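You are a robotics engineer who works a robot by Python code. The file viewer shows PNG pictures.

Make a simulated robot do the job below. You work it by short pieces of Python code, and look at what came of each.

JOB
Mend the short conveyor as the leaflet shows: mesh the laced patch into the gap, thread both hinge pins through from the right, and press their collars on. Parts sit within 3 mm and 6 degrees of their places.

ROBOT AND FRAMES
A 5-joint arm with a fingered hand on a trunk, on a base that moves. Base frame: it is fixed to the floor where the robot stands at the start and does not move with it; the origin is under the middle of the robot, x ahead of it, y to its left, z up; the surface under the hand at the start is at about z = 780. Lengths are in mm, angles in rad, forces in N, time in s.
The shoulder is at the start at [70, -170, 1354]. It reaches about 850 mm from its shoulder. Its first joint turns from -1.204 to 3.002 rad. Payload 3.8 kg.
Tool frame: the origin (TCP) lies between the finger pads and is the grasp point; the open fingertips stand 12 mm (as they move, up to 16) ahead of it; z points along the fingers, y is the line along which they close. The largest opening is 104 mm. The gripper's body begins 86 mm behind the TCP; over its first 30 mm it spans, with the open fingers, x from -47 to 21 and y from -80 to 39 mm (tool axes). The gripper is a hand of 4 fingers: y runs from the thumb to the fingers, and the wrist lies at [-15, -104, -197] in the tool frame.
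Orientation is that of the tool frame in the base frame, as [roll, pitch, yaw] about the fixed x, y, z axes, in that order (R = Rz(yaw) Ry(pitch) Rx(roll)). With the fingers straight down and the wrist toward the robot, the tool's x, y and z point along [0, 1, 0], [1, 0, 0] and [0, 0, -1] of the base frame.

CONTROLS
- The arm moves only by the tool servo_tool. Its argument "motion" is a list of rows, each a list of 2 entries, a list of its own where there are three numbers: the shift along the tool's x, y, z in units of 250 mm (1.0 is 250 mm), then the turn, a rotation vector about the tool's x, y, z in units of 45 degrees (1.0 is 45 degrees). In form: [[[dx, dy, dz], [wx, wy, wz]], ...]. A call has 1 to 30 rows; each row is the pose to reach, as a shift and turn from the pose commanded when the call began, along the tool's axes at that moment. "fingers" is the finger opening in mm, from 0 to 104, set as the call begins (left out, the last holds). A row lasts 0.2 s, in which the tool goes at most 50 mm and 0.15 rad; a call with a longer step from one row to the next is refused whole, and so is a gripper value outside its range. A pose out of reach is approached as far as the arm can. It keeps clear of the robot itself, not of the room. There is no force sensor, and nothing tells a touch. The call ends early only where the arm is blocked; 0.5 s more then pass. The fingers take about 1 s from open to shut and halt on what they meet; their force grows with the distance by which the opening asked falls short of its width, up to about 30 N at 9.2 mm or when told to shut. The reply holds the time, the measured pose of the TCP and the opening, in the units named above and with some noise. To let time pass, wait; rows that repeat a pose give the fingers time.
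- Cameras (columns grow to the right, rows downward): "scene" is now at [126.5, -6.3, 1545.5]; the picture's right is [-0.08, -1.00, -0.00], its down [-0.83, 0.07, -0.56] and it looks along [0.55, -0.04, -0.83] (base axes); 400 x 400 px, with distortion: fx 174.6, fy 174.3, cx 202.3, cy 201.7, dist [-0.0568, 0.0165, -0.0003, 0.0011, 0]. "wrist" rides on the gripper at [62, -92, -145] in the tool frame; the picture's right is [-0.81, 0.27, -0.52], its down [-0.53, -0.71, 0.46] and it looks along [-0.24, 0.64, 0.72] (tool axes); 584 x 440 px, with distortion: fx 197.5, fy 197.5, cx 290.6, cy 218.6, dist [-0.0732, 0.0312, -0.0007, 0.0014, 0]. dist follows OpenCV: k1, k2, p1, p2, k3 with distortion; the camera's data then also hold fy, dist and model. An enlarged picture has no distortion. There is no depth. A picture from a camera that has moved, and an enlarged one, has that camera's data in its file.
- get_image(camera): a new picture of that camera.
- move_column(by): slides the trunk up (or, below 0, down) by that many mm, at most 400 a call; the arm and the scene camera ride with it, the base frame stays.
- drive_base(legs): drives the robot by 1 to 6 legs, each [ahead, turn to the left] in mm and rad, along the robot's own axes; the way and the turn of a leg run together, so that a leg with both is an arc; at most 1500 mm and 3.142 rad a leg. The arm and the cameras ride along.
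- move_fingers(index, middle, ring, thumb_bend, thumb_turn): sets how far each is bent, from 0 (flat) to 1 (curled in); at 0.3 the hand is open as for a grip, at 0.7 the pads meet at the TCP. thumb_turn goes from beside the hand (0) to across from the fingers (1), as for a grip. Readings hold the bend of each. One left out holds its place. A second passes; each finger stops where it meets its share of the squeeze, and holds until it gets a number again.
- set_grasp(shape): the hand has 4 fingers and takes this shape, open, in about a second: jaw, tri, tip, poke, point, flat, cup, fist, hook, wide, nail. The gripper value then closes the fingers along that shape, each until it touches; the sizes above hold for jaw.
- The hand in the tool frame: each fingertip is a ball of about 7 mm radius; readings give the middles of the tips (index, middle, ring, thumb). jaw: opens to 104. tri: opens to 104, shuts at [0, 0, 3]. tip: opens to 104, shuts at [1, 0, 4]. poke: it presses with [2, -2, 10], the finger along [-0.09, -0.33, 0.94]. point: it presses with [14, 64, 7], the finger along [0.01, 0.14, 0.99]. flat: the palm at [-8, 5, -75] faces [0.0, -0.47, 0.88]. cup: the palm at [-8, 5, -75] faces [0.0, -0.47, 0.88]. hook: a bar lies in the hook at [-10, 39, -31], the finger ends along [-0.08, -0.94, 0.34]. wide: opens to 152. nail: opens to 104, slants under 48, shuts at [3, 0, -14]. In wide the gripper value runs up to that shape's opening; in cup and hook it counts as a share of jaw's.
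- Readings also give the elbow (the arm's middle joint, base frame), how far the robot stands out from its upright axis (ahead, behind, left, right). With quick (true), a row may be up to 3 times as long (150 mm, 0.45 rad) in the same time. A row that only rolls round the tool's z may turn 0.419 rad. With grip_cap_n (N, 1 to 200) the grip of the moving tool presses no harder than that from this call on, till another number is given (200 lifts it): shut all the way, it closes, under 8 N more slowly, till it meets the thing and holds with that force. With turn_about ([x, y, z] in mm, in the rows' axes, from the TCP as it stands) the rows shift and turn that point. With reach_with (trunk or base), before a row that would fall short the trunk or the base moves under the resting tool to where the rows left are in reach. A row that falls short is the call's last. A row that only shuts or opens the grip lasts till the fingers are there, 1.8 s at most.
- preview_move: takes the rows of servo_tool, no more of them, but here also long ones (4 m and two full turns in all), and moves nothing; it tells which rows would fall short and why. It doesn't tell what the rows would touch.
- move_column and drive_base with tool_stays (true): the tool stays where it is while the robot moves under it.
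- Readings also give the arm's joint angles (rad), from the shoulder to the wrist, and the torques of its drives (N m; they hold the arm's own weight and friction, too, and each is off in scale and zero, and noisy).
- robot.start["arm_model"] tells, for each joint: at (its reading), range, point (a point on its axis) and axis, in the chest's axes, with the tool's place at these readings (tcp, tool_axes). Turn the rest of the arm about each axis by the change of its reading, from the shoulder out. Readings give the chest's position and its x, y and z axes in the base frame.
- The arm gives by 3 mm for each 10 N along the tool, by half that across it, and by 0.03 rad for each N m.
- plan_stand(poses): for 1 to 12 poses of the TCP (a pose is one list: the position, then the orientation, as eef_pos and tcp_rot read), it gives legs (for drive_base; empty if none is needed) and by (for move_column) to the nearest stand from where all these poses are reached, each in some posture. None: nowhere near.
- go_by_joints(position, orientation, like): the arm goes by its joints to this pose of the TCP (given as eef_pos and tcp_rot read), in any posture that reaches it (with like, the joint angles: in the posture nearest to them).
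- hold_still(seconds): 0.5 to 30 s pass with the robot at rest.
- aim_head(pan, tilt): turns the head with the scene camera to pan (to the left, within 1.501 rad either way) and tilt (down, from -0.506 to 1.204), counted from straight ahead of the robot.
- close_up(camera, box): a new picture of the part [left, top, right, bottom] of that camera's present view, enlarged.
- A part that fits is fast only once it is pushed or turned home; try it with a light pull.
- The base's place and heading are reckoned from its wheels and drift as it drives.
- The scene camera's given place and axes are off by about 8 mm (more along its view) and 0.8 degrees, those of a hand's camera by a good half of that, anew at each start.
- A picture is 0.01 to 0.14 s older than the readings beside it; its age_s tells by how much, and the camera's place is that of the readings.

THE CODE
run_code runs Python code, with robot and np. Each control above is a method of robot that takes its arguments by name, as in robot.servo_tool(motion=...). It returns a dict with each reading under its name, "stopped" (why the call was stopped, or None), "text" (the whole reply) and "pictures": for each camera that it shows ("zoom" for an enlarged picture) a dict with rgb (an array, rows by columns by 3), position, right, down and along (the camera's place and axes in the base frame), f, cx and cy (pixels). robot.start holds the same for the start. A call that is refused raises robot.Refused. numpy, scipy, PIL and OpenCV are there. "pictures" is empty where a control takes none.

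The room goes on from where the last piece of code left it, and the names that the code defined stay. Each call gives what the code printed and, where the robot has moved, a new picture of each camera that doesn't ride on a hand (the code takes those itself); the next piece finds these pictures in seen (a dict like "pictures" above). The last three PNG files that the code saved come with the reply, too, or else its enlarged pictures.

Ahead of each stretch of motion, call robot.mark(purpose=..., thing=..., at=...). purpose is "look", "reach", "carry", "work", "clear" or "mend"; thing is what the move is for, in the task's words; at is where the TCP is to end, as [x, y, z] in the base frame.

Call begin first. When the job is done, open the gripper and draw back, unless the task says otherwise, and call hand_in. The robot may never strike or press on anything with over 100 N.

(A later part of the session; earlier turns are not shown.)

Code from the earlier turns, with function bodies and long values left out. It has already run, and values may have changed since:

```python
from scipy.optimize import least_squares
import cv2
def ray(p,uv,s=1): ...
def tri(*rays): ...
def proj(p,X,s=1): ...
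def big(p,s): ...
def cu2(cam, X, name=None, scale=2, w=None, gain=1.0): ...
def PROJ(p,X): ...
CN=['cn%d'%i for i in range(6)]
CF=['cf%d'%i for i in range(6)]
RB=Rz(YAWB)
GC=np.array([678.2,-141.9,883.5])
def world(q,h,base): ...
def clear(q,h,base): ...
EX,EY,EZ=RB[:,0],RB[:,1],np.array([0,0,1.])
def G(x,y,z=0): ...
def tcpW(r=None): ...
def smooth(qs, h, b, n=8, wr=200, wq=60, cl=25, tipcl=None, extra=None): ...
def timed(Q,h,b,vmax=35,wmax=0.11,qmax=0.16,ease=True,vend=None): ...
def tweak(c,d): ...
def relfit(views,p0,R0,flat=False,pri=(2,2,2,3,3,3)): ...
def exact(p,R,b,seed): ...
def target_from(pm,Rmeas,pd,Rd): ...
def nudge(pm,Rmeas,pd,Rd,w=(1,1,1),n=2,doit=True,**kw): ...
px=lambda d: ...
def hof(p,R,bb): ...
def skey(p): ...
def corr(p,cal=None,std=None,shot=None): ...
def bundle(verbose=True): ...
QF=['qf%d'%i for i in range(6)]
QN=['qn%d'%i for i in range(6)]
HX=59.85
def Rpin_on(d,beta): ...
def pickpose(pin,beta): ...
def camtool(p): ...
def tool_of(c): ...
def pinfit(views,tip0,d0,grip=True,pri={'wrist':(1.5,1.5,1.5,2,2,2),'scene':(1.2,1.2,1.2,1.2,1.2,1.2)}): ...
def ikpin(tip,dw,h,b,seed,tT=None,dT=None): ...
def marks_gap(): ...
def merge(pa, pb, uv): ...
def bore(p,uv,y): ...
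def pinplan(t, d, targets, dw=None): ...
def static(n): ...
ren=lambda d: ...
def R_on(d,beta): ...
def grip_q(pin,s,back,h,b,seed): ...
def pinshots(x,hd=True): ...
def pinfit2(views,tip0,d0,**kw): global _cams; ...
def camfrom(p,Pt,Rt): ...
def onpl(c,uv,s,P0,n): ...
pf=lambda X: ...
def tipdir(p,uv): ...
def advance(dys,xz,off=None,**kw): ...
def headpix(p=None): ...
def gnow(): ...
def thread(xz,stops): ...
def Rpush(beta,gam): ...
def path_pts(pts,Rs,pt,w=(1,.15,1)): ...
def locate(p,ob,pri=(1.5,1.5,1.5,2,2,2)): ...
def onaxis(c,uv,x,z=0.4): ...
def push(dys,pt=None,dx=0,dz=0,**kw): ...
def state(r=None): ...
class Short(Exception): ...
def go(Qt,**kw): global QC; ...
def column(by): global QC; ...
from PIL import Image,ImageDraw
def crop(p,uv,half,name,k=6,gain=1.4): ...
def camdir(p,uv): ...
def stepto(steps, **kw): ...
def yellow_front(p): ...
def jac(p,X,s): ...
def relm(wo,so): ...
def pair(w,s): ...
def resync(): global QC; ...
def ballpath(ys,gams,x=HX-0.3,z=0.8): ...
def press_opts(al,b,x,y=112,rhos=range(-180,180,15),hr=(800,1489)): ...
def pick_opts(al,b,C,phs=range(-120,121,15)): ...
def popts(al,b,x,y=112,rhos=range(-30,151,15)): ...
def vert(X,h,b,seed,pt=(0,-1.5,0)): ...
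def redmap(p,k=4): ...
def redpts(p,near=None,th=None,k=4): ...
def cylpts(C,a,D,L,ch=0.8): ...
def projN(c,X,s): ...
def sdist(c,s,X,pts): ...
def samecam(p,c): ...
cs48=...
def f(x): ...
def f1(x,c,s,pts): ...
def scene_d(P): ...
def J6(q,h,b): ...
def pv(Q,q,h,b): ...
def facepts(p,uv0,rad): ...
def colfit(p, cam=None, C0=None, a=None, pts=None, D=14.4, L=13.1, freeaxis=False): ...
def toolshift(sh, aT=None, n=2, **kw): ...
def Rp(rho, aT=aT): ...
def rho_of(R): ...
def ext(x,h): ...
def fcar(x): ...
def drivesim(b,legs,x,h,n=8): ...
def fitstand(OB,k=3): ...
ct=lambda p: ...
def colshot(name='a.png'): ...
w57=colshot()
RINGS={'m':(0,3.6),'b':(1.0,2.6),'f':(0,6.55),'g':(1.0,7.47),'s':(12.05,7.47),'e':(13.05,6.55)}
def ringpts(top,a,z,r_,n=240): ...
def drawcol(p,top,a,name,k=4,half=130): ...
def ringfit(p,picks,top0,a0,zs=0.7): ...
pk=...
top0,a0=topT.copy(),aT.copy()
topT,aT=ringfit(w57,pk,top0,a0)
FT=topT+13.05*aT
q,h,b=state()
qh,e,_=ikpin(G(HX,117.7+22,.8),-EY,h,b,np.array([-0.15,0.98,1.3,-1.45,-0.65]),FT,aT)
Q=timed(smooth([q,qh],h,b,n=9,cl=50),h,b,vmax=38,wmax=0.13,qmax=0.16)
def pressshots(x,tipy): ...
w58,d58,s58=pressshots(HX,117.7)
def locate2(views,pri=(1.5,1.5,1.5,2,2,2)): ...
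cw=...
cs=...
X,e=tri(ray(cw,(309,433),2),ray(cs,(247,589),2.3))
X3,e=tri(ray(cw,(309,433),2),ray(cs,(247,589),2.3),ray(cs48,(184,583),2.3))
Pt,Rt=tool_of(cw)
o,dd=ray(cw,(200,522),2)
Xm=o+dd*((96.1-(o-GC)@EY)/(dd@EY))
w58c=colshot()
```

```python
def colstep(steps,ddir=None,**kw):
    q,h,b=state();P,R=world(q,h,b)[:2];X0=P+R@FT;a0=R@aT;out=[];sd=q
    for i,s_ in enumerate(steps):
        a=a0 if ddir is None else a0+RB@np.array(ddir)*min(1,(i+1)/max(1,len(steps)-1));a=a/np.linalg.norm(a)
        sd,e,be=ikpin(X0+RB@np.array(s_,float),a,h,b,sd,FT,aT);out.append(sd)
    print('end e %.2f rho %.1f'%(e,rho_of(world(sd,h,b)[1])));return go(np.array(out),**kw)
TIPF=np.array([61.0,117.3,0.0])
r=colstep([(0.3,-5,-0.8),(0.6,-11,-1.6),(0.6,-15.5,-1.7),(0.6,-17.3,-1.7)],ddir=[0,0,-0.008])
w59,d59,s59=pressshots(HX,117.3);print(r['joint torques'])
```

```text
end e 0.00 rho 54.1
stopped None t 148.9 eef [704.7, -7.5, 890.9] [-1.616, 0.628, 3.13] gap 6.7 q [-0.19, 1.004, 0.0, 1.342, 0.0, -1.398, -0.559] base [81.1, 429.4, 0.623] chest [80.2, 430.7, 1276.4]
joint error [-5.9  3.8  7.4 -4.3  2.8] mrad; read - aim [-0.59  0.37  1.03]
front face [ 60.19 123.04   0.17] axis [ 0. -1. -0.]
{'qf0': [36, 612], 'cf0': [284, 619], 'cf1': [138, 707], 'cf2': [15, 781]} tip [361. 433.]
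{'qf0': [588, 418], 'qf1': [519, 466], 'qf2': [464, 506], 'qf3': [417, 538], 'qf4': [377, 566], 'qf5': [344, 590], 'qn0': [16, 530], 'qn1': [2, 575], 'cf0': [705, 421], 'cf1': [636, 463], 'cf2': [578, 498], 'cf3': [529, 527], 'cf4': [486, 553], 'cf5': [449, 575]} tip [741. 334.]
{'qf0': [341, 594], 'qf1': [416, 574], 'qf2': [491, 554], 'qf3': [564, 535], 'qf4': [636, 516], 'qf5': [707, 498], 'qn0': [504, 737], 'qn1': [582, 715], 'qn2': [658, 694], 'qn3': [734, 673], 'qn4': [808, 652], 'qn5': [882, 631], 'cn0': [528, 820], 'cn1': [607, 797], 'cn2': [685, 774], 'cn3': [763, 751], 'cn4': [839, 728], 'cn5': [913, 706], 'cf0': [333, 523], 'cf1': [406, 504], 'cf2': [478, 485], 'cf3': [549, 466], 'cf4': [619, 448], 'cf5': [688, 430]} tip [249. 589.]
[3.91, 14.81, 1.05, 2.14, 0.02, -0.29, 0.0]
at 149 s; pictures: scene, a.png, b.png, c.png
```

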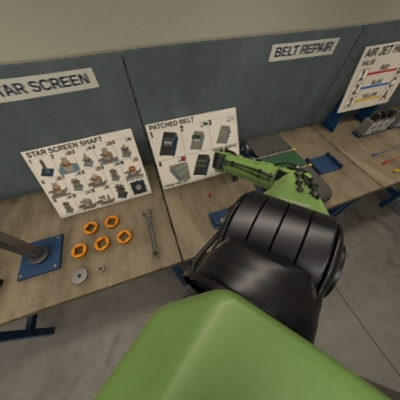

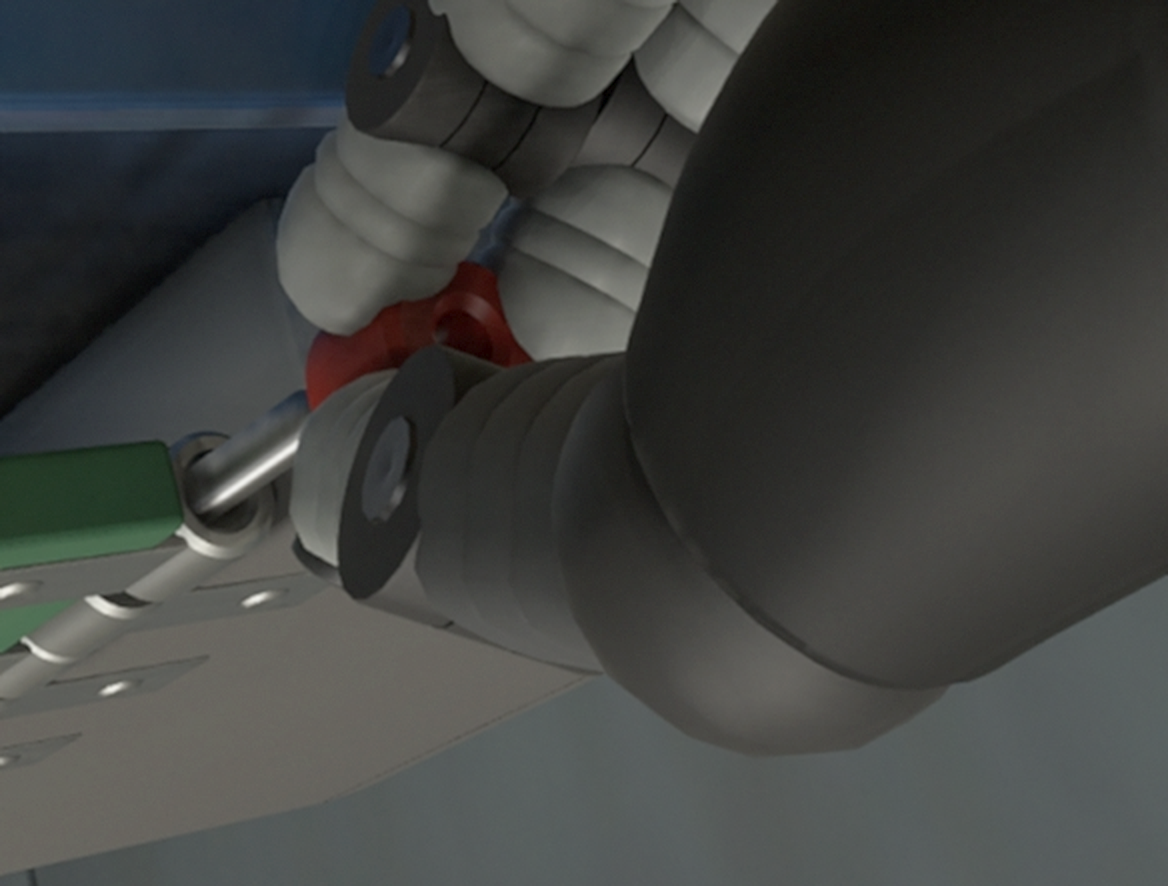

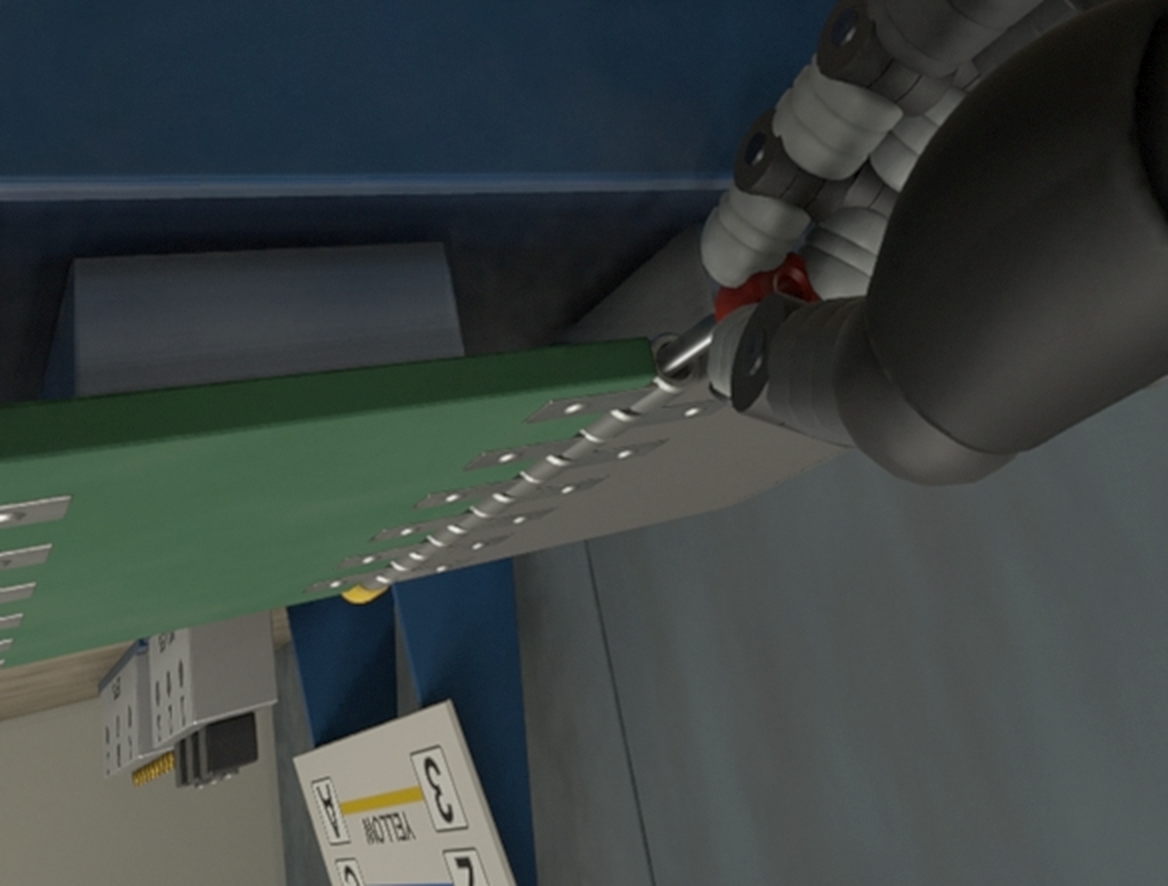

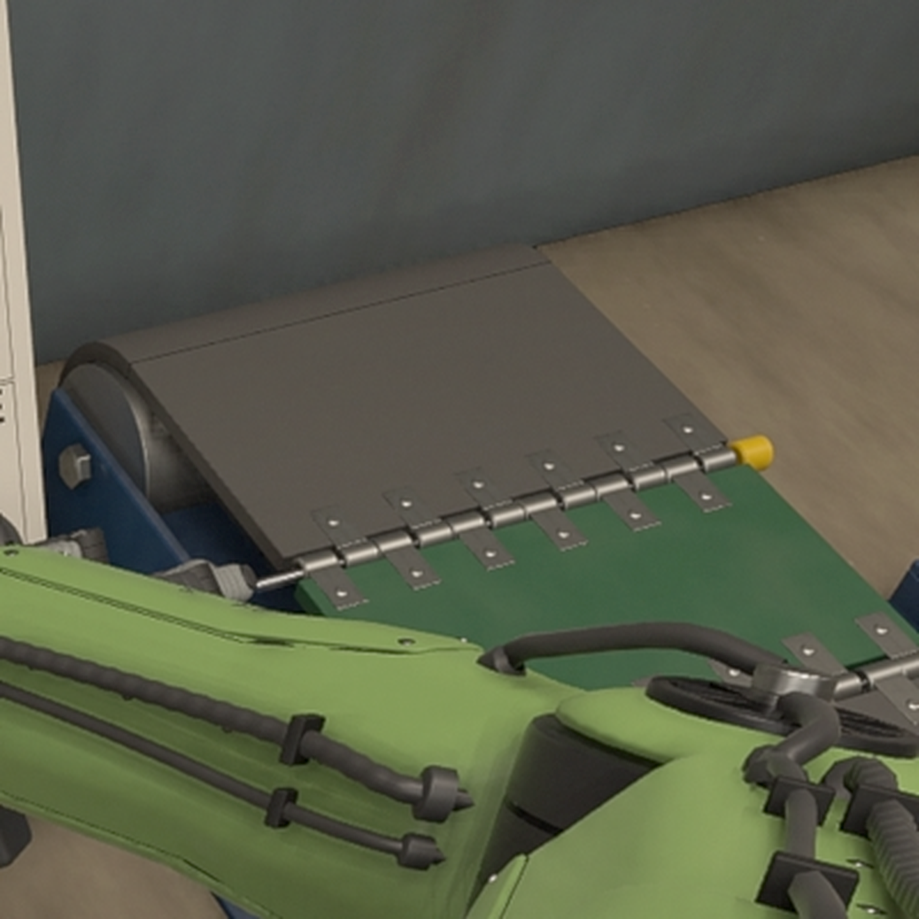

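```python
def blob(p,uv,rad):
    g=np.asarray(big(p,p['s']).convert('L'),float);g=cv2.GaussianBlur(g,(0,0),1.5 if p['cam']=='wrist' else 1.0)
    u,v=int(round(uv[0])),int(round(uv[1]));H_,W_=g.shape
    if u<rad*.4 or v<rad*.4 or u>W_-rad*.4 or v>H_-rad*.4: return None
    y0,x0=max(0,v-rad),max(0,u-rad);s=g[y0:v+rad+1,x0:u+rad+1];med=np.median(s);k=np.unravel_index(s.argmax(),s.shape)
    if s.max()-med<25: return None
    n,lab=cv2.connectedComponents((s>med+0.5*(s.max()-med)).astype(np.uint8));m=lab==lab[k];yy,xx=np.nonzero(m);return np.array([xx.mean()+x0,yy.mean()+y0])
def autopick(p,names,off=(0,0),rad=9):
    o={}
    for n in names:
        b_=blob(p,PROJ(p,static(n))+off,rad)
        if b_ is not None: o[n]=b_
    return o
print({k:v.round(1).tolist() for k,v in autopick(d58,QF+CF+QN,(-4,1)).items()})
ob=autopick(d59,QF+CF,(-10,-8),11);print({k:v.round(1).tolist() for k,v in ob.items()})
ob['qn0']=np.array([8,516.])
cw,cd=locate2([(w59,{'cf0':(262,600),'cf1':(118,689)}),(d59,ob)])
Pt,Rt=tool_of(cw);print('front face',(Pt+Rt@FT-GC)@RB,'axis',(Rt@aT)@RB)
w59c=colshot();print(drawcol(w59c,topT,aT,'a.png'))
# the pin's line and the collar's axis drawn into the close view
def axes_overlay(w,cw,tip,name='b.png'):
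    Pt,Rt=tool_of(cw);uv=proj(cw,G(*tip),2);x0,y0=crop(w,uv,170,name,k=3,gain=1.6);im=Image.open(name).convert('RGB');dr=ImageDraw.Draw(im)
    for X,col in ((np.array([G(tip[0],y,tip[2]) for y in np.arange(tip[1],94,-2)]),'red'),(np.array([Pt+Rt@(topT+aT*z) for z in np.arange(0,40,2)]),'cyan'),(ringpts(Pt+Rt@topT,Rt@aT,13.05,3.6,24),'cyan'),(ringpts(G(*tip),-EY,8,2.2,16),'red')):
        for u,v in projN(cw,X,2): u=(u-x0+.5)*3;v=(v-y0+.5)*3;dr.ellipse([u-2,v-2,u+2,v+2],fill=col)
    im.save(name)
axes_overlay(w59,cw,TIPF)
```

```text
{'qf0': [575.6, 416.5], 'qf1': [515.3, 460.5], 'qf2': [465.4, 497.0], 'qf3': [423.6, 527.5], 'qf4': [388.1, 553.7], 'qf5': [357.3, 576.0], 'cf0': [695.0, 433.4], 'cf1': [632.6, 470.9], 'cf2': [580.1, 502.3], 'cf3': [534.8, 529.1], 'cf4': [495.0, 553.0], 'cf5': [461.5, 572.9], 'qn0': [41.1, 465.0], 'qn1': [29.4, 512.0], 'qn2': [20.4, 549.1], 'qn3': [13.4, 579.1], 'qn4': [7.1, 604.5]}
{'qf0': [572.5, 408.1], 'qf1': [506.0, 457.4], 'qf2': [451.4, 497.6], 'qf3': [405.9, 531.3], 'qf4': [367.6, 559.5], 'qf5': [334.6, 583.9], 'cf0': [691.3, 411.5], 'cf1': [623.5, 453.9], 'cf2': [566.7, 489.4], 'cf3': [518.5, 519.9], 'cf4': [476.8, 545.8], 'cf5': [440.6, 568.2]}
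  locate rms 0.96 [ 0.5  1.8  2.6  0.4 -1.1  3.1] sd [0.31 0.37 0.3 ]
front face [ 60.65 123.96   2.17] axis [ 0.01 -1.   -0.  ]
(454, 328)
at 149 s; pictures: a.png, b.png
```

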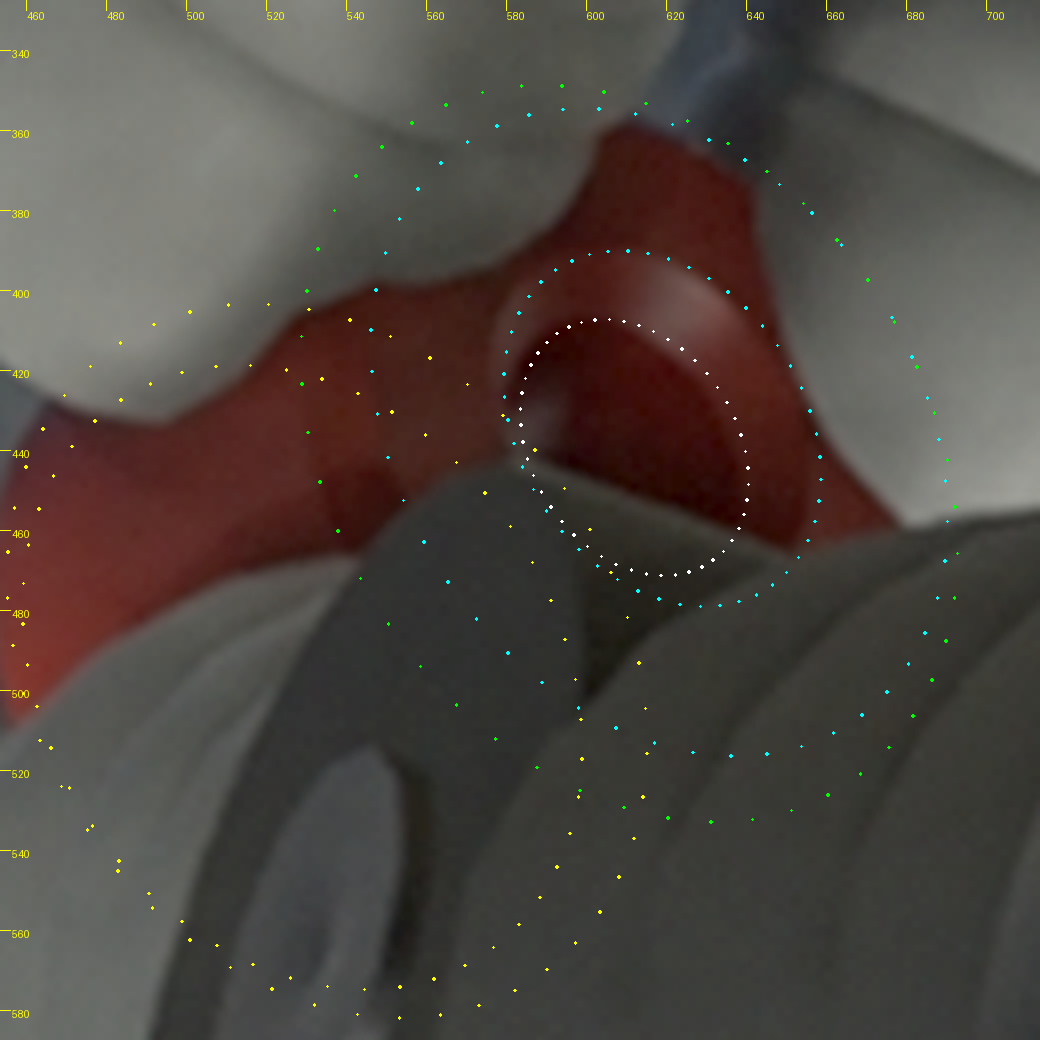

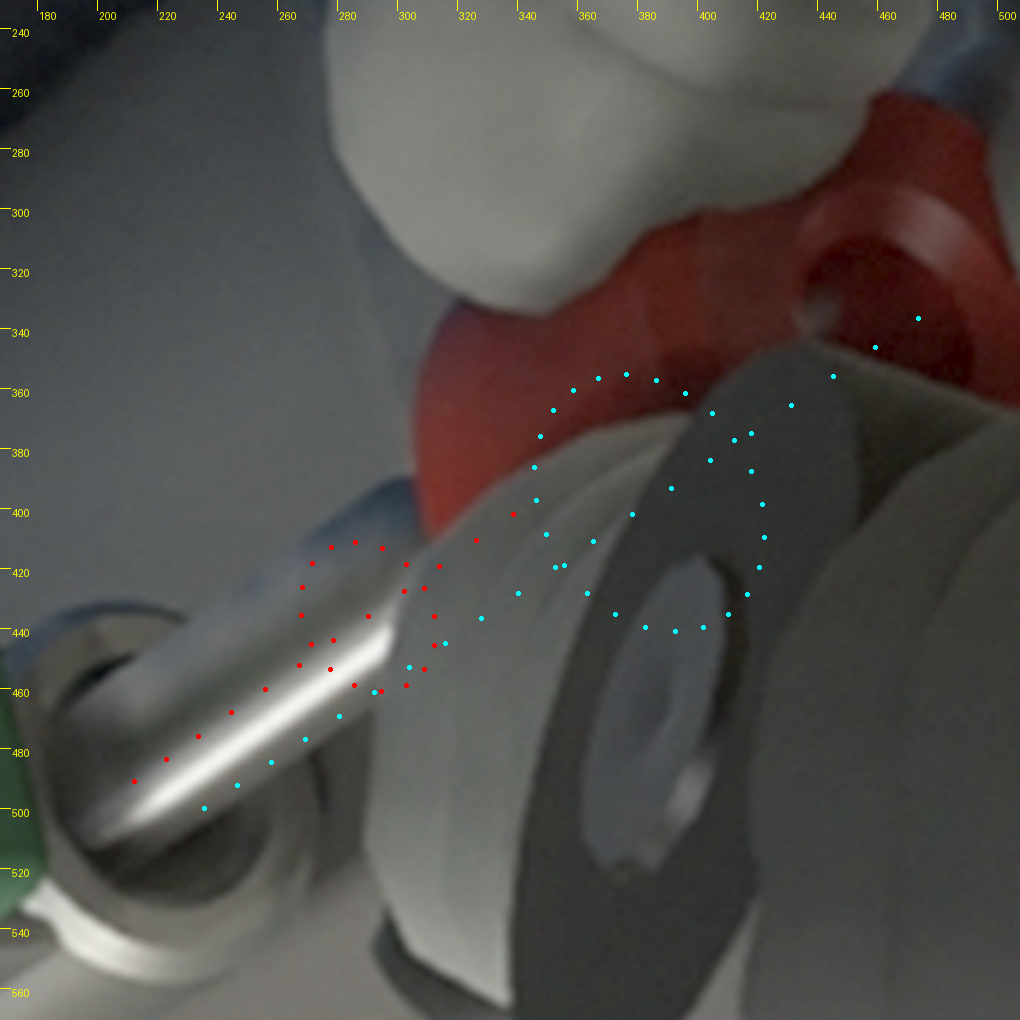

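```python
def autoloc(x,tipy,prev=None,show=True):
    P,R=tcpW();w=cu2('wrist',(G(x,tipy-10,1)+P+R@FT)/2,'a.png' if show else None,2,w=97,gain=1.35)
    wd=cu2('wrist',G(x*0.3+0.0,70,1) if x>0 else G(x+20,70,1),None,2,w=230,gain=1.3)
    names=QF+CF+QN+CN
    # coarse offset by correlation of highlights, then pick
    g=cv2.GaussianBlur(np.asarray(big(wd,2).convert('L'),np.float32),(0,0),1.5);g=g-cv2.medianBlur(g.astype(np.uint8),21)
    U=np.array([PROJ(wd,static(n)) for n in names]);ok=(U[:,0]>25)&(U[:,0]<g.shape[1]-25)&(U[:,1]>25)&(U[:,1]<g.shape[0]-25)
    best=max(((np.minimum(g[(U[ok,1]+dv).round().astype(int),(U[ok,0]+du).round().astype(int)],60).sum(),du,dv) for du in range(-18,19) for dv in range(-18,19)))
    ob=autopick(wd,[n for n,k in zip(names,ok) if k],best[1:],8)
    for it in range(3):
        cd=locate(wd,ob);res={n:np.linalg.norm(proj(cd,static(n),2)-uv) for n,uv in ob.items()};bad=[n for n in res if res[n]>2.6]
        if not bad: break
        ob={n:uv for n,uv in ob.items() if n not in bad or res[n]<max(res.values())*0.7}
    cw=samecam(w,cd);Pt,Rt=tool_of(cw);print(len(ob),'rivets; front face',(Pt+Rt@FT-GC)@RB,'axis',((Rt@aT)@RB).round(3),'| read',(P+R@FT-GC)@RB)
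    return w,cw,Pt,Rt
robot.mark(purpose='work',thing='first collar',at=list(map(float,G(HX,114,0.8))))
r=colstep([(0.3,-2.0,-1.4),(0.35,-4.3,-1.9)])
w60,cw,Pt,Rt=autoloc(HX,117.3);axes_overlay(w60,cw,TIPF);print(r['joint torques'])
s60=cu2('scene',G(HX,10,1),'c.png',2.3,w=70,gain=1.25)
```

```text
end e 0.00 rho 54.0
stopped None t 149.6 eef [703.8, -13.3, 887.2] [-1.615, 0.626, 3.135] gap 6.7 q [-0.195, 1.004, 0.0, 1.328, 0.0, -1.382, -0.555] base [81.1, 429.4, 0.623] chest [80.1, 430.7, 1276.4]
joint error [-8.   2.5  7.6 -5.   2.4] mrad; read - aim [-1.71 -1.11 -0.77]
  locate rms 0.41 [ 0.6  2.4  1.3 -0.4 -1.4 -0.6]
18 rivets; front face [ 60.51 118.6   -0.91] axis [ 0. -1. -0.] | read [ 59.41 117.24  -3.52]
[4.41, 14.69, 1.15, 1.45, 0.04, -0.2, -0.06]
at 150 s; pictures: scene, a.png, b.png, c.png
```

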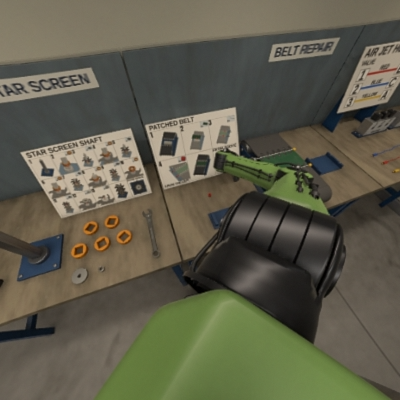

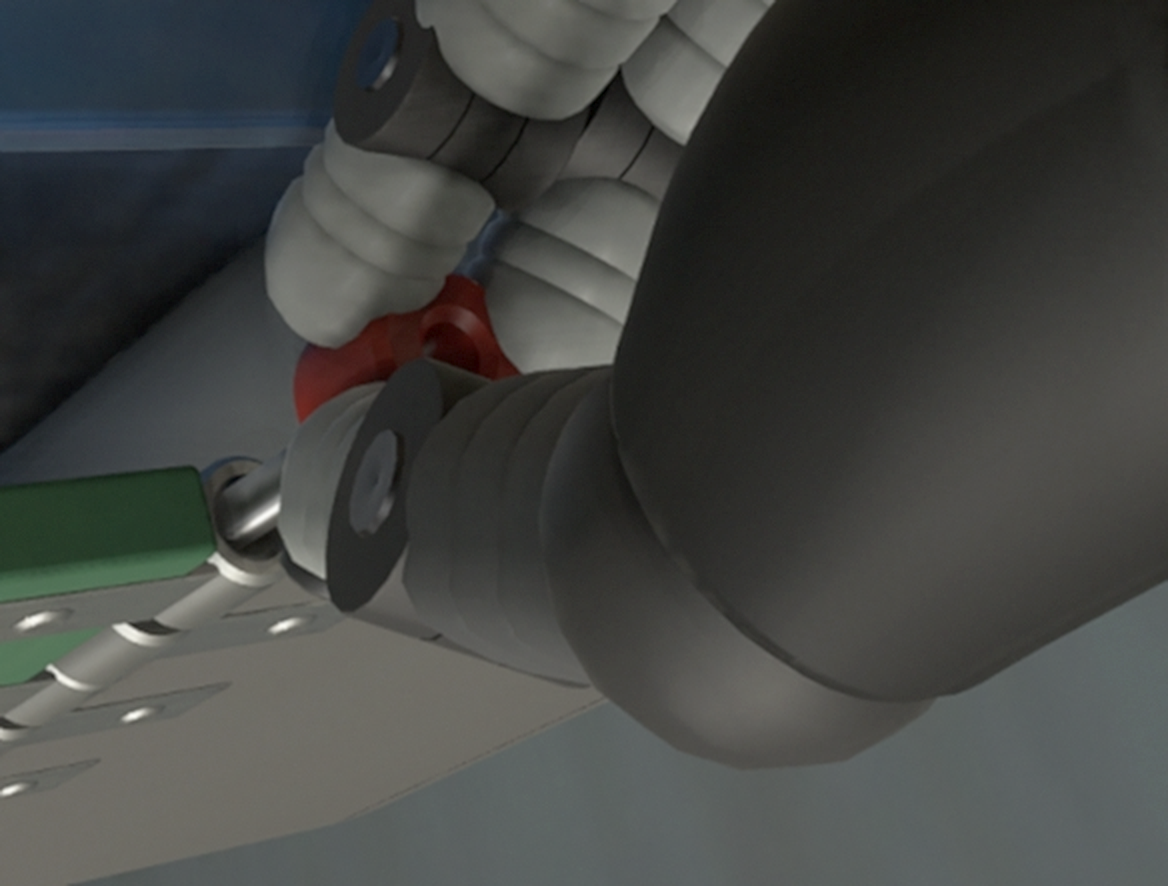

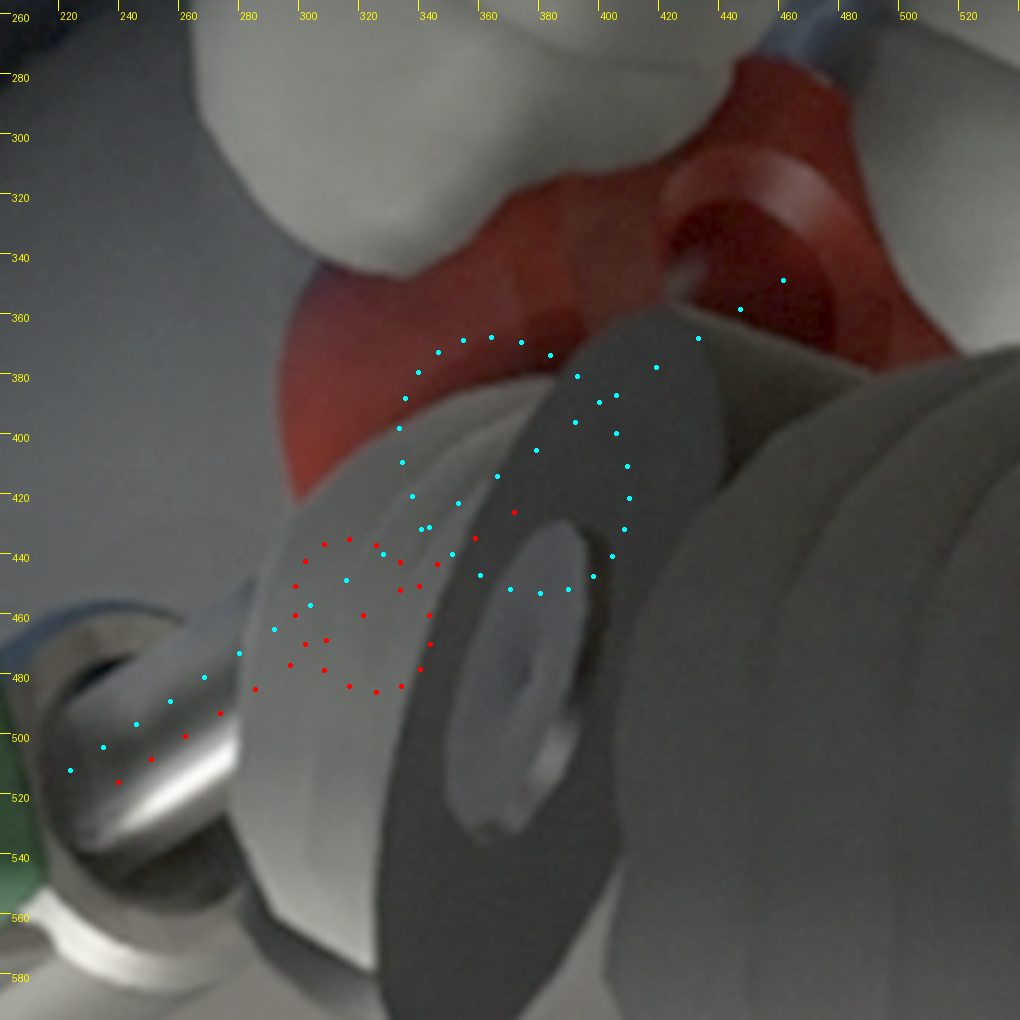

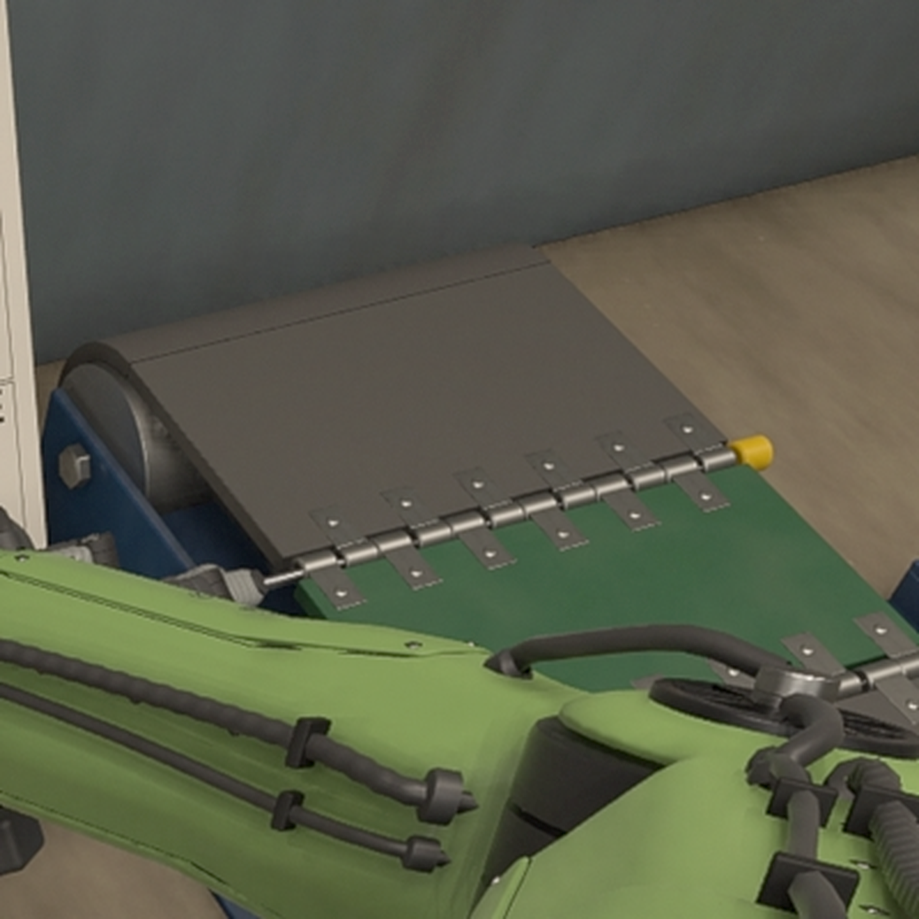

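```python
def yhead(x,show=None):
    p=cu2('scene',G(x,-70,1),show,2.3,w=66,gain=1.25)
    names=[n for n in (CF+QF if x>0 else CN+QN) if n[-1] in '345'];ob=autopick(p,names,(0,0),7)
    a=cv2.GaussianBlur(np.asarray(big(p,2.3),np.float32),(0,0),1.5);m=((a[...,0]>60)&(a[...,2]<0.45*a[...,0])&(a[...,1]>0.6*a[...,0])).astype(np.uint8)
    n,lab,stt,cen=cv2.connectedComponentsWithStats(m);uv0=PROJ(p,G(x,-106,1));ks=[k for k in range(1,n) if stt[k,4]>150]
    if not ks or not ob: return None
    k=min(ks,key=lambda k:np.linalg.norm(cen[k]-uv0));off=np.median([ob[n_]-PROJ(p,static(n_)) for n_ in ob],0)
    ex=PROJ(p,G(x,-107,1))-uv0;return round(float(-106-(cen[k]-off-uv0)@ex/(ex@ex)+6.65),2),len(ob),int(stt[k,4])
y0=yhead(HX);print('head front',y0)
r=colstep([(0.3,-1.2,0.9),(0.4,-3.2,1.1),(0.4,-5.3,1.2)])
w61,cw,Pt,Rt=autoloc(HX,117.3);axes_overlay(w61,cw,TIPF);print(r['joint torques'],'head front',yhead(HX,'c.png'))
```

```text
head front (-101.86, 6, 1352)
end e 0.00 rho 52.5
stopped None t 150.7 eef [704.5, -18.6, 890.2] [-1.615, 0.653, 3.134] gap 7.2 q [-0.216, 1.018, 0.0, 1.33, 0.0, -1.363, -0.518] base [81.1, 429.4, 0.623] chest [80.1, 430.7, 1276.4]
joint error [-8.5  3.5  9.3 -4.8  3.2] mrad; read - aim [-1.28 -1.11  1.07]
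  locate rms 0.42 [ 0.7  2.5  1.7 -0.4 -1.3 -0. ]
18 rivets; front face [ 61.16 113.9    0.56] axis [ 0. -1. -0.] | read [ 60.23 111.94  -0.48]
[4.82, 14.57, 1.3, 1.22, 0.08, -0.21, -0.1] head front (-101.77, 6, 1350)
at 151 s; pictures: scene, a.png, b.png, c.png
```

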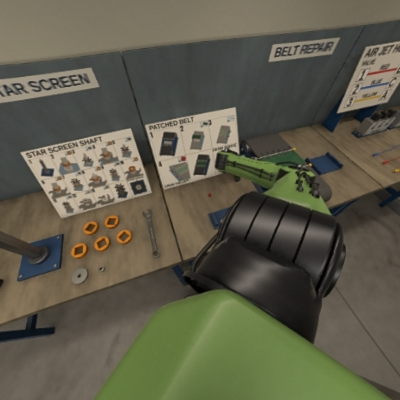

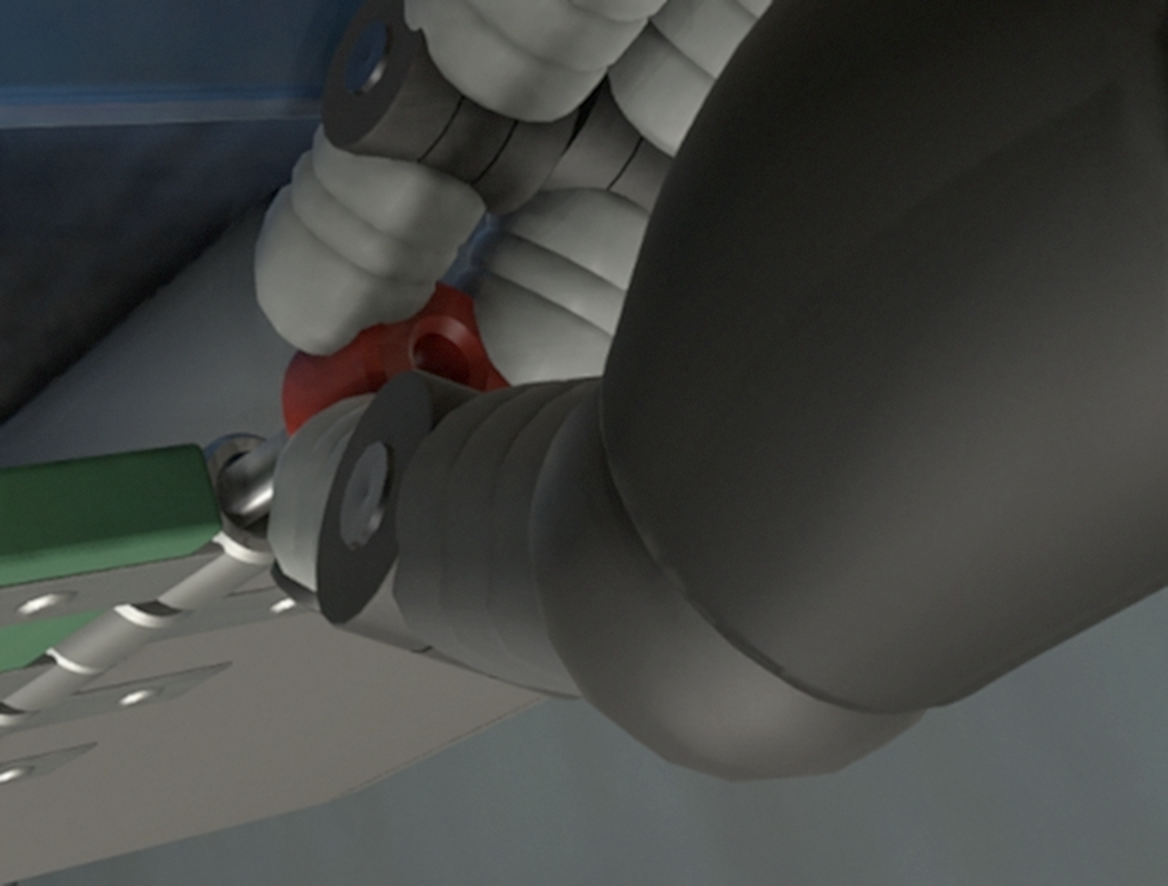

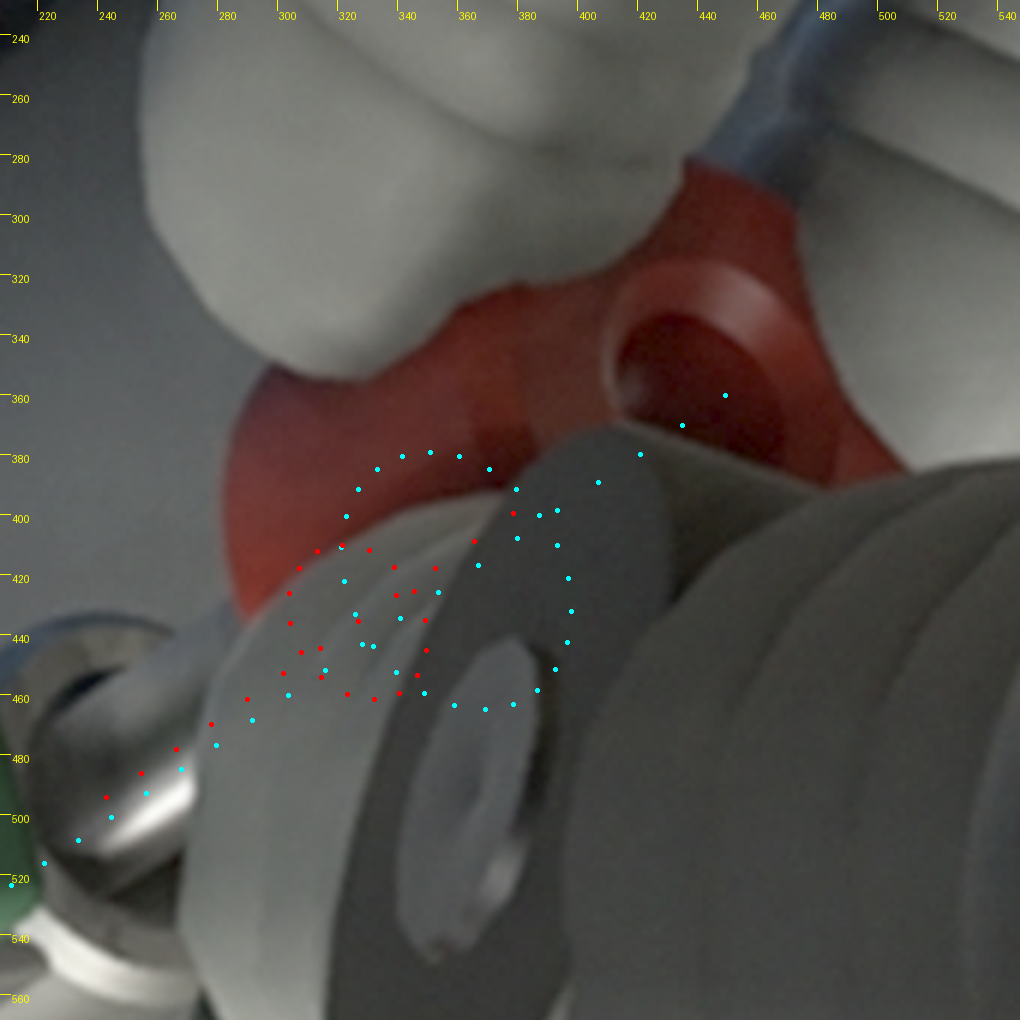

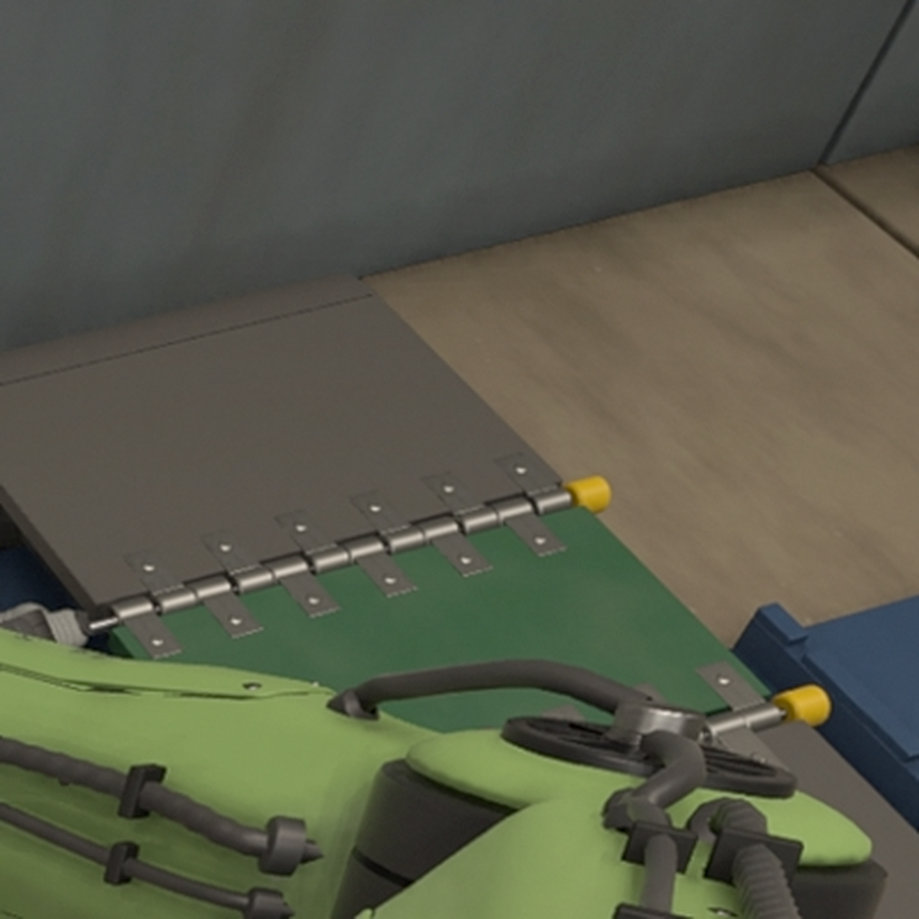

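```python
r=colstep([(0,-1.7,0),(-0.1,-3.5,0),(-0.1,-5.2,0)])
w62,cw,Pt,Rt=autoloc(HX,117.3);axes_overlay(w62,cw,TIPF);print(r['joint torques'],'head front',yhead(HX,'c.png'))
```

```text
end e 0.00 rho 51.5
stopped None t 151.6 eef [705.9, -23.1, 889.6] [-1.62, 0.673, 3.128] gap 7.2 q [-0.229, 1.026, 0.0, 1.321, 0.0, -1.342, -0.492] base [81.1, 429.4, 0.623] chest [80.0, 430.6, 1276.4]
joint error [-4.6  2.1  4.1 -1.9  1.3] mrad; read - aim [ 0.45 -0.35  0.5 ]
  locate rms 0.66 [ 1.4  2.5  0.7 -0.  -2.4 -1.1]
  locate rms 0.44 [ 1.4  2.5  0.5 -0.8 -1.4 -1. ]
17 rivets; front face [ 62.24 108.42   0.62] axis [ 0.   -1.   -0.01] | read [ 61.71 107.47  -1.09]
[4.75, 14.44, 1.25, 1.36, 0.02, -0.09, -0.11] head front (-103.46, 6, 1474)
at 152 s; pictures: scene, a.png, b.png, c.png
```

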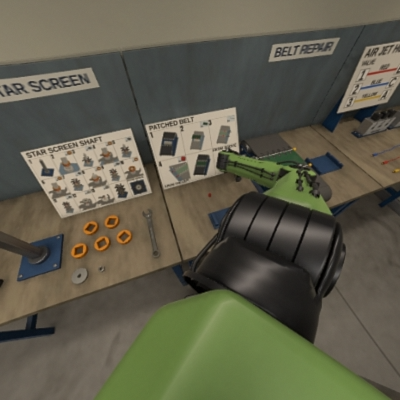

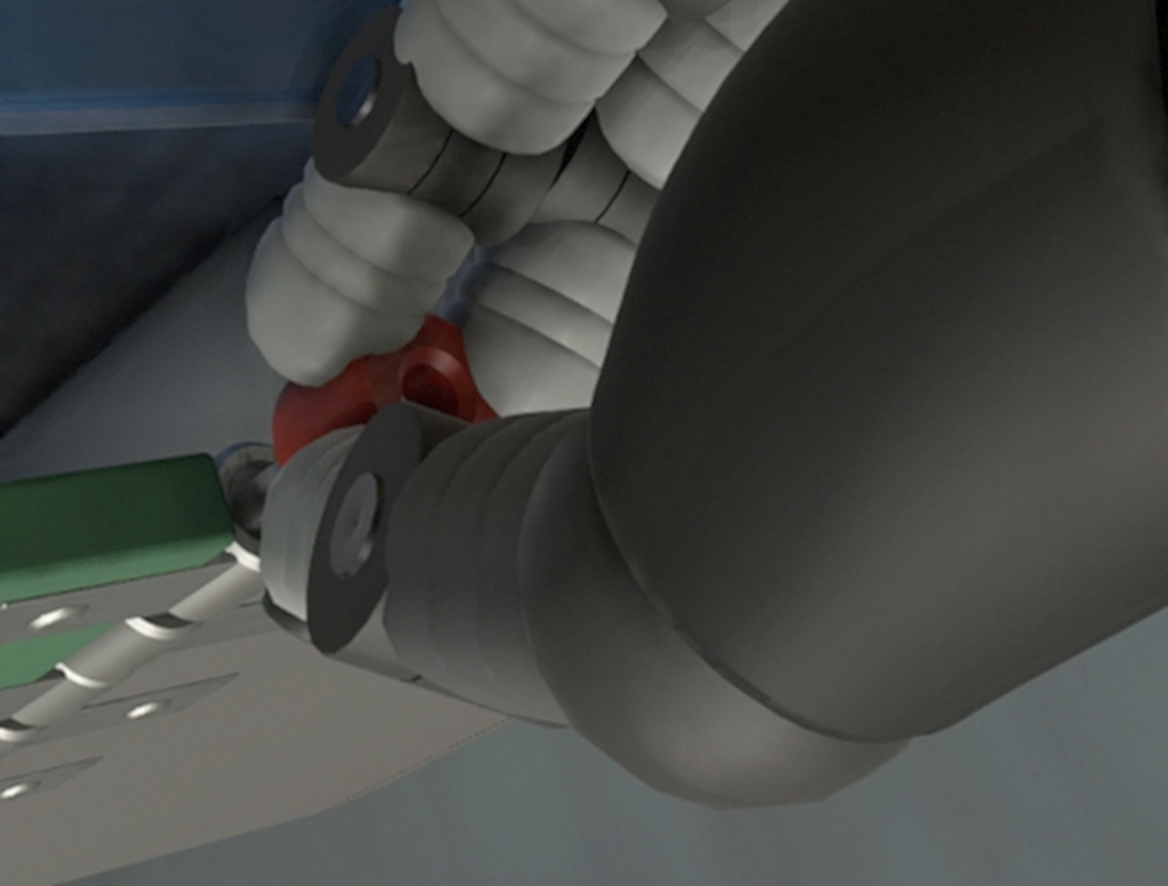

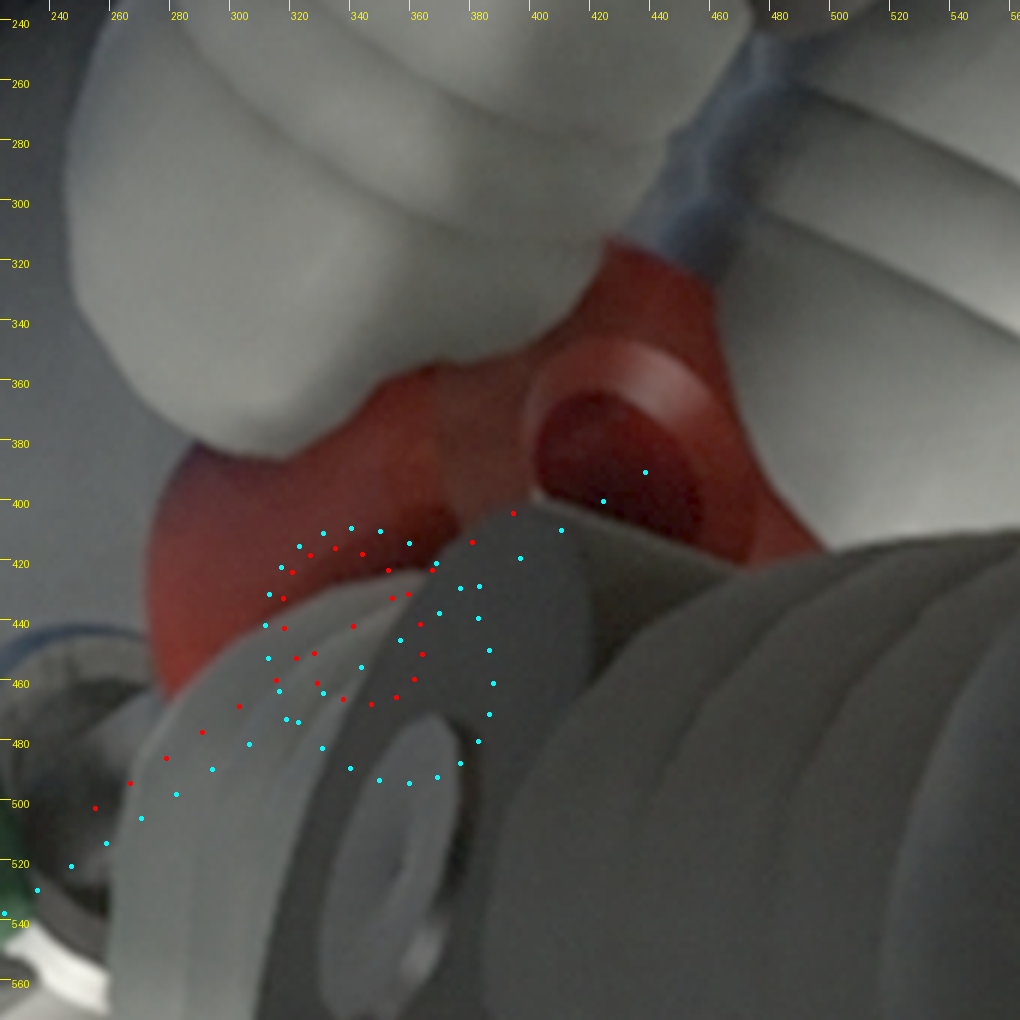

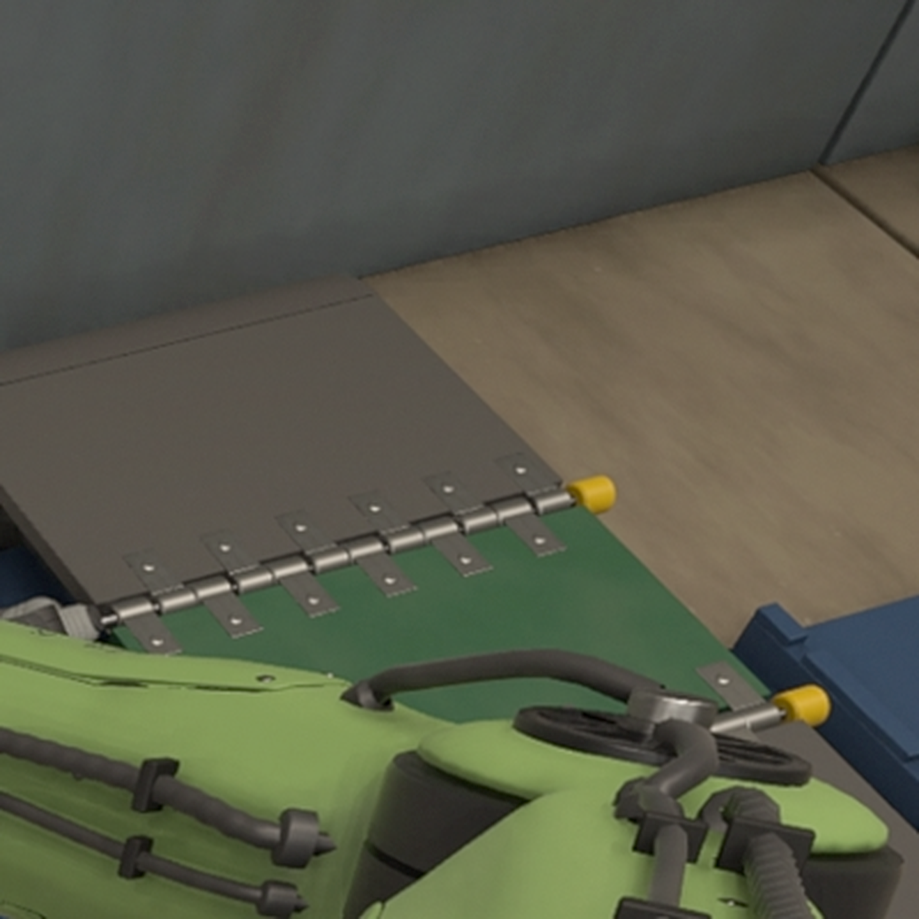

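```python
r=colstep([(-0.8,-0.8,0),(-1.0,-2.5,0)])
w63,cw,Pt,Rt=autoloc(HX,115.3);axes_overlay(w63,cw,TIPF-[0,2,0]);print(r['joint torques'],'head front',yhead(HX,'c.png'))
```

```text
end e 0.00 rho 50.8
stopped None t 152.4 eef [706.0, -26.7, 889.1] [-1.619, 0.684, 3.131] gap 7.2 q [-0.243, 1.033, 0.0, 1.323, 0.0, -1.332, -0.471] base [81.1, 429.4, 0.623] chest [80.1, 430.6, 1276.4]
joint error [-4.   2.6  2.8  0.4  0.8] mrad; read - aim [ 1.49 -1.48  0.02]
  locate rms 0.63 [ 1.5  2.2  0.5  0.5 -1.1 -0.3]
  locate rms 0.37 [ 1.4  1.7  0.3  0.1 -0.8  0. ]
17 rivets; front face [ 61.34 105.65   0.31] axis [ 0.   -1.   -0.01] | read [ 61.91 103.87  -1.56]
[3.73, 15.23, 0.94, 1.94, -0.01, -0.28, -0.04] head front (-103.2, 6, 1471)
at 152 s; pictures: scene, a.png, b.png, c.png
```

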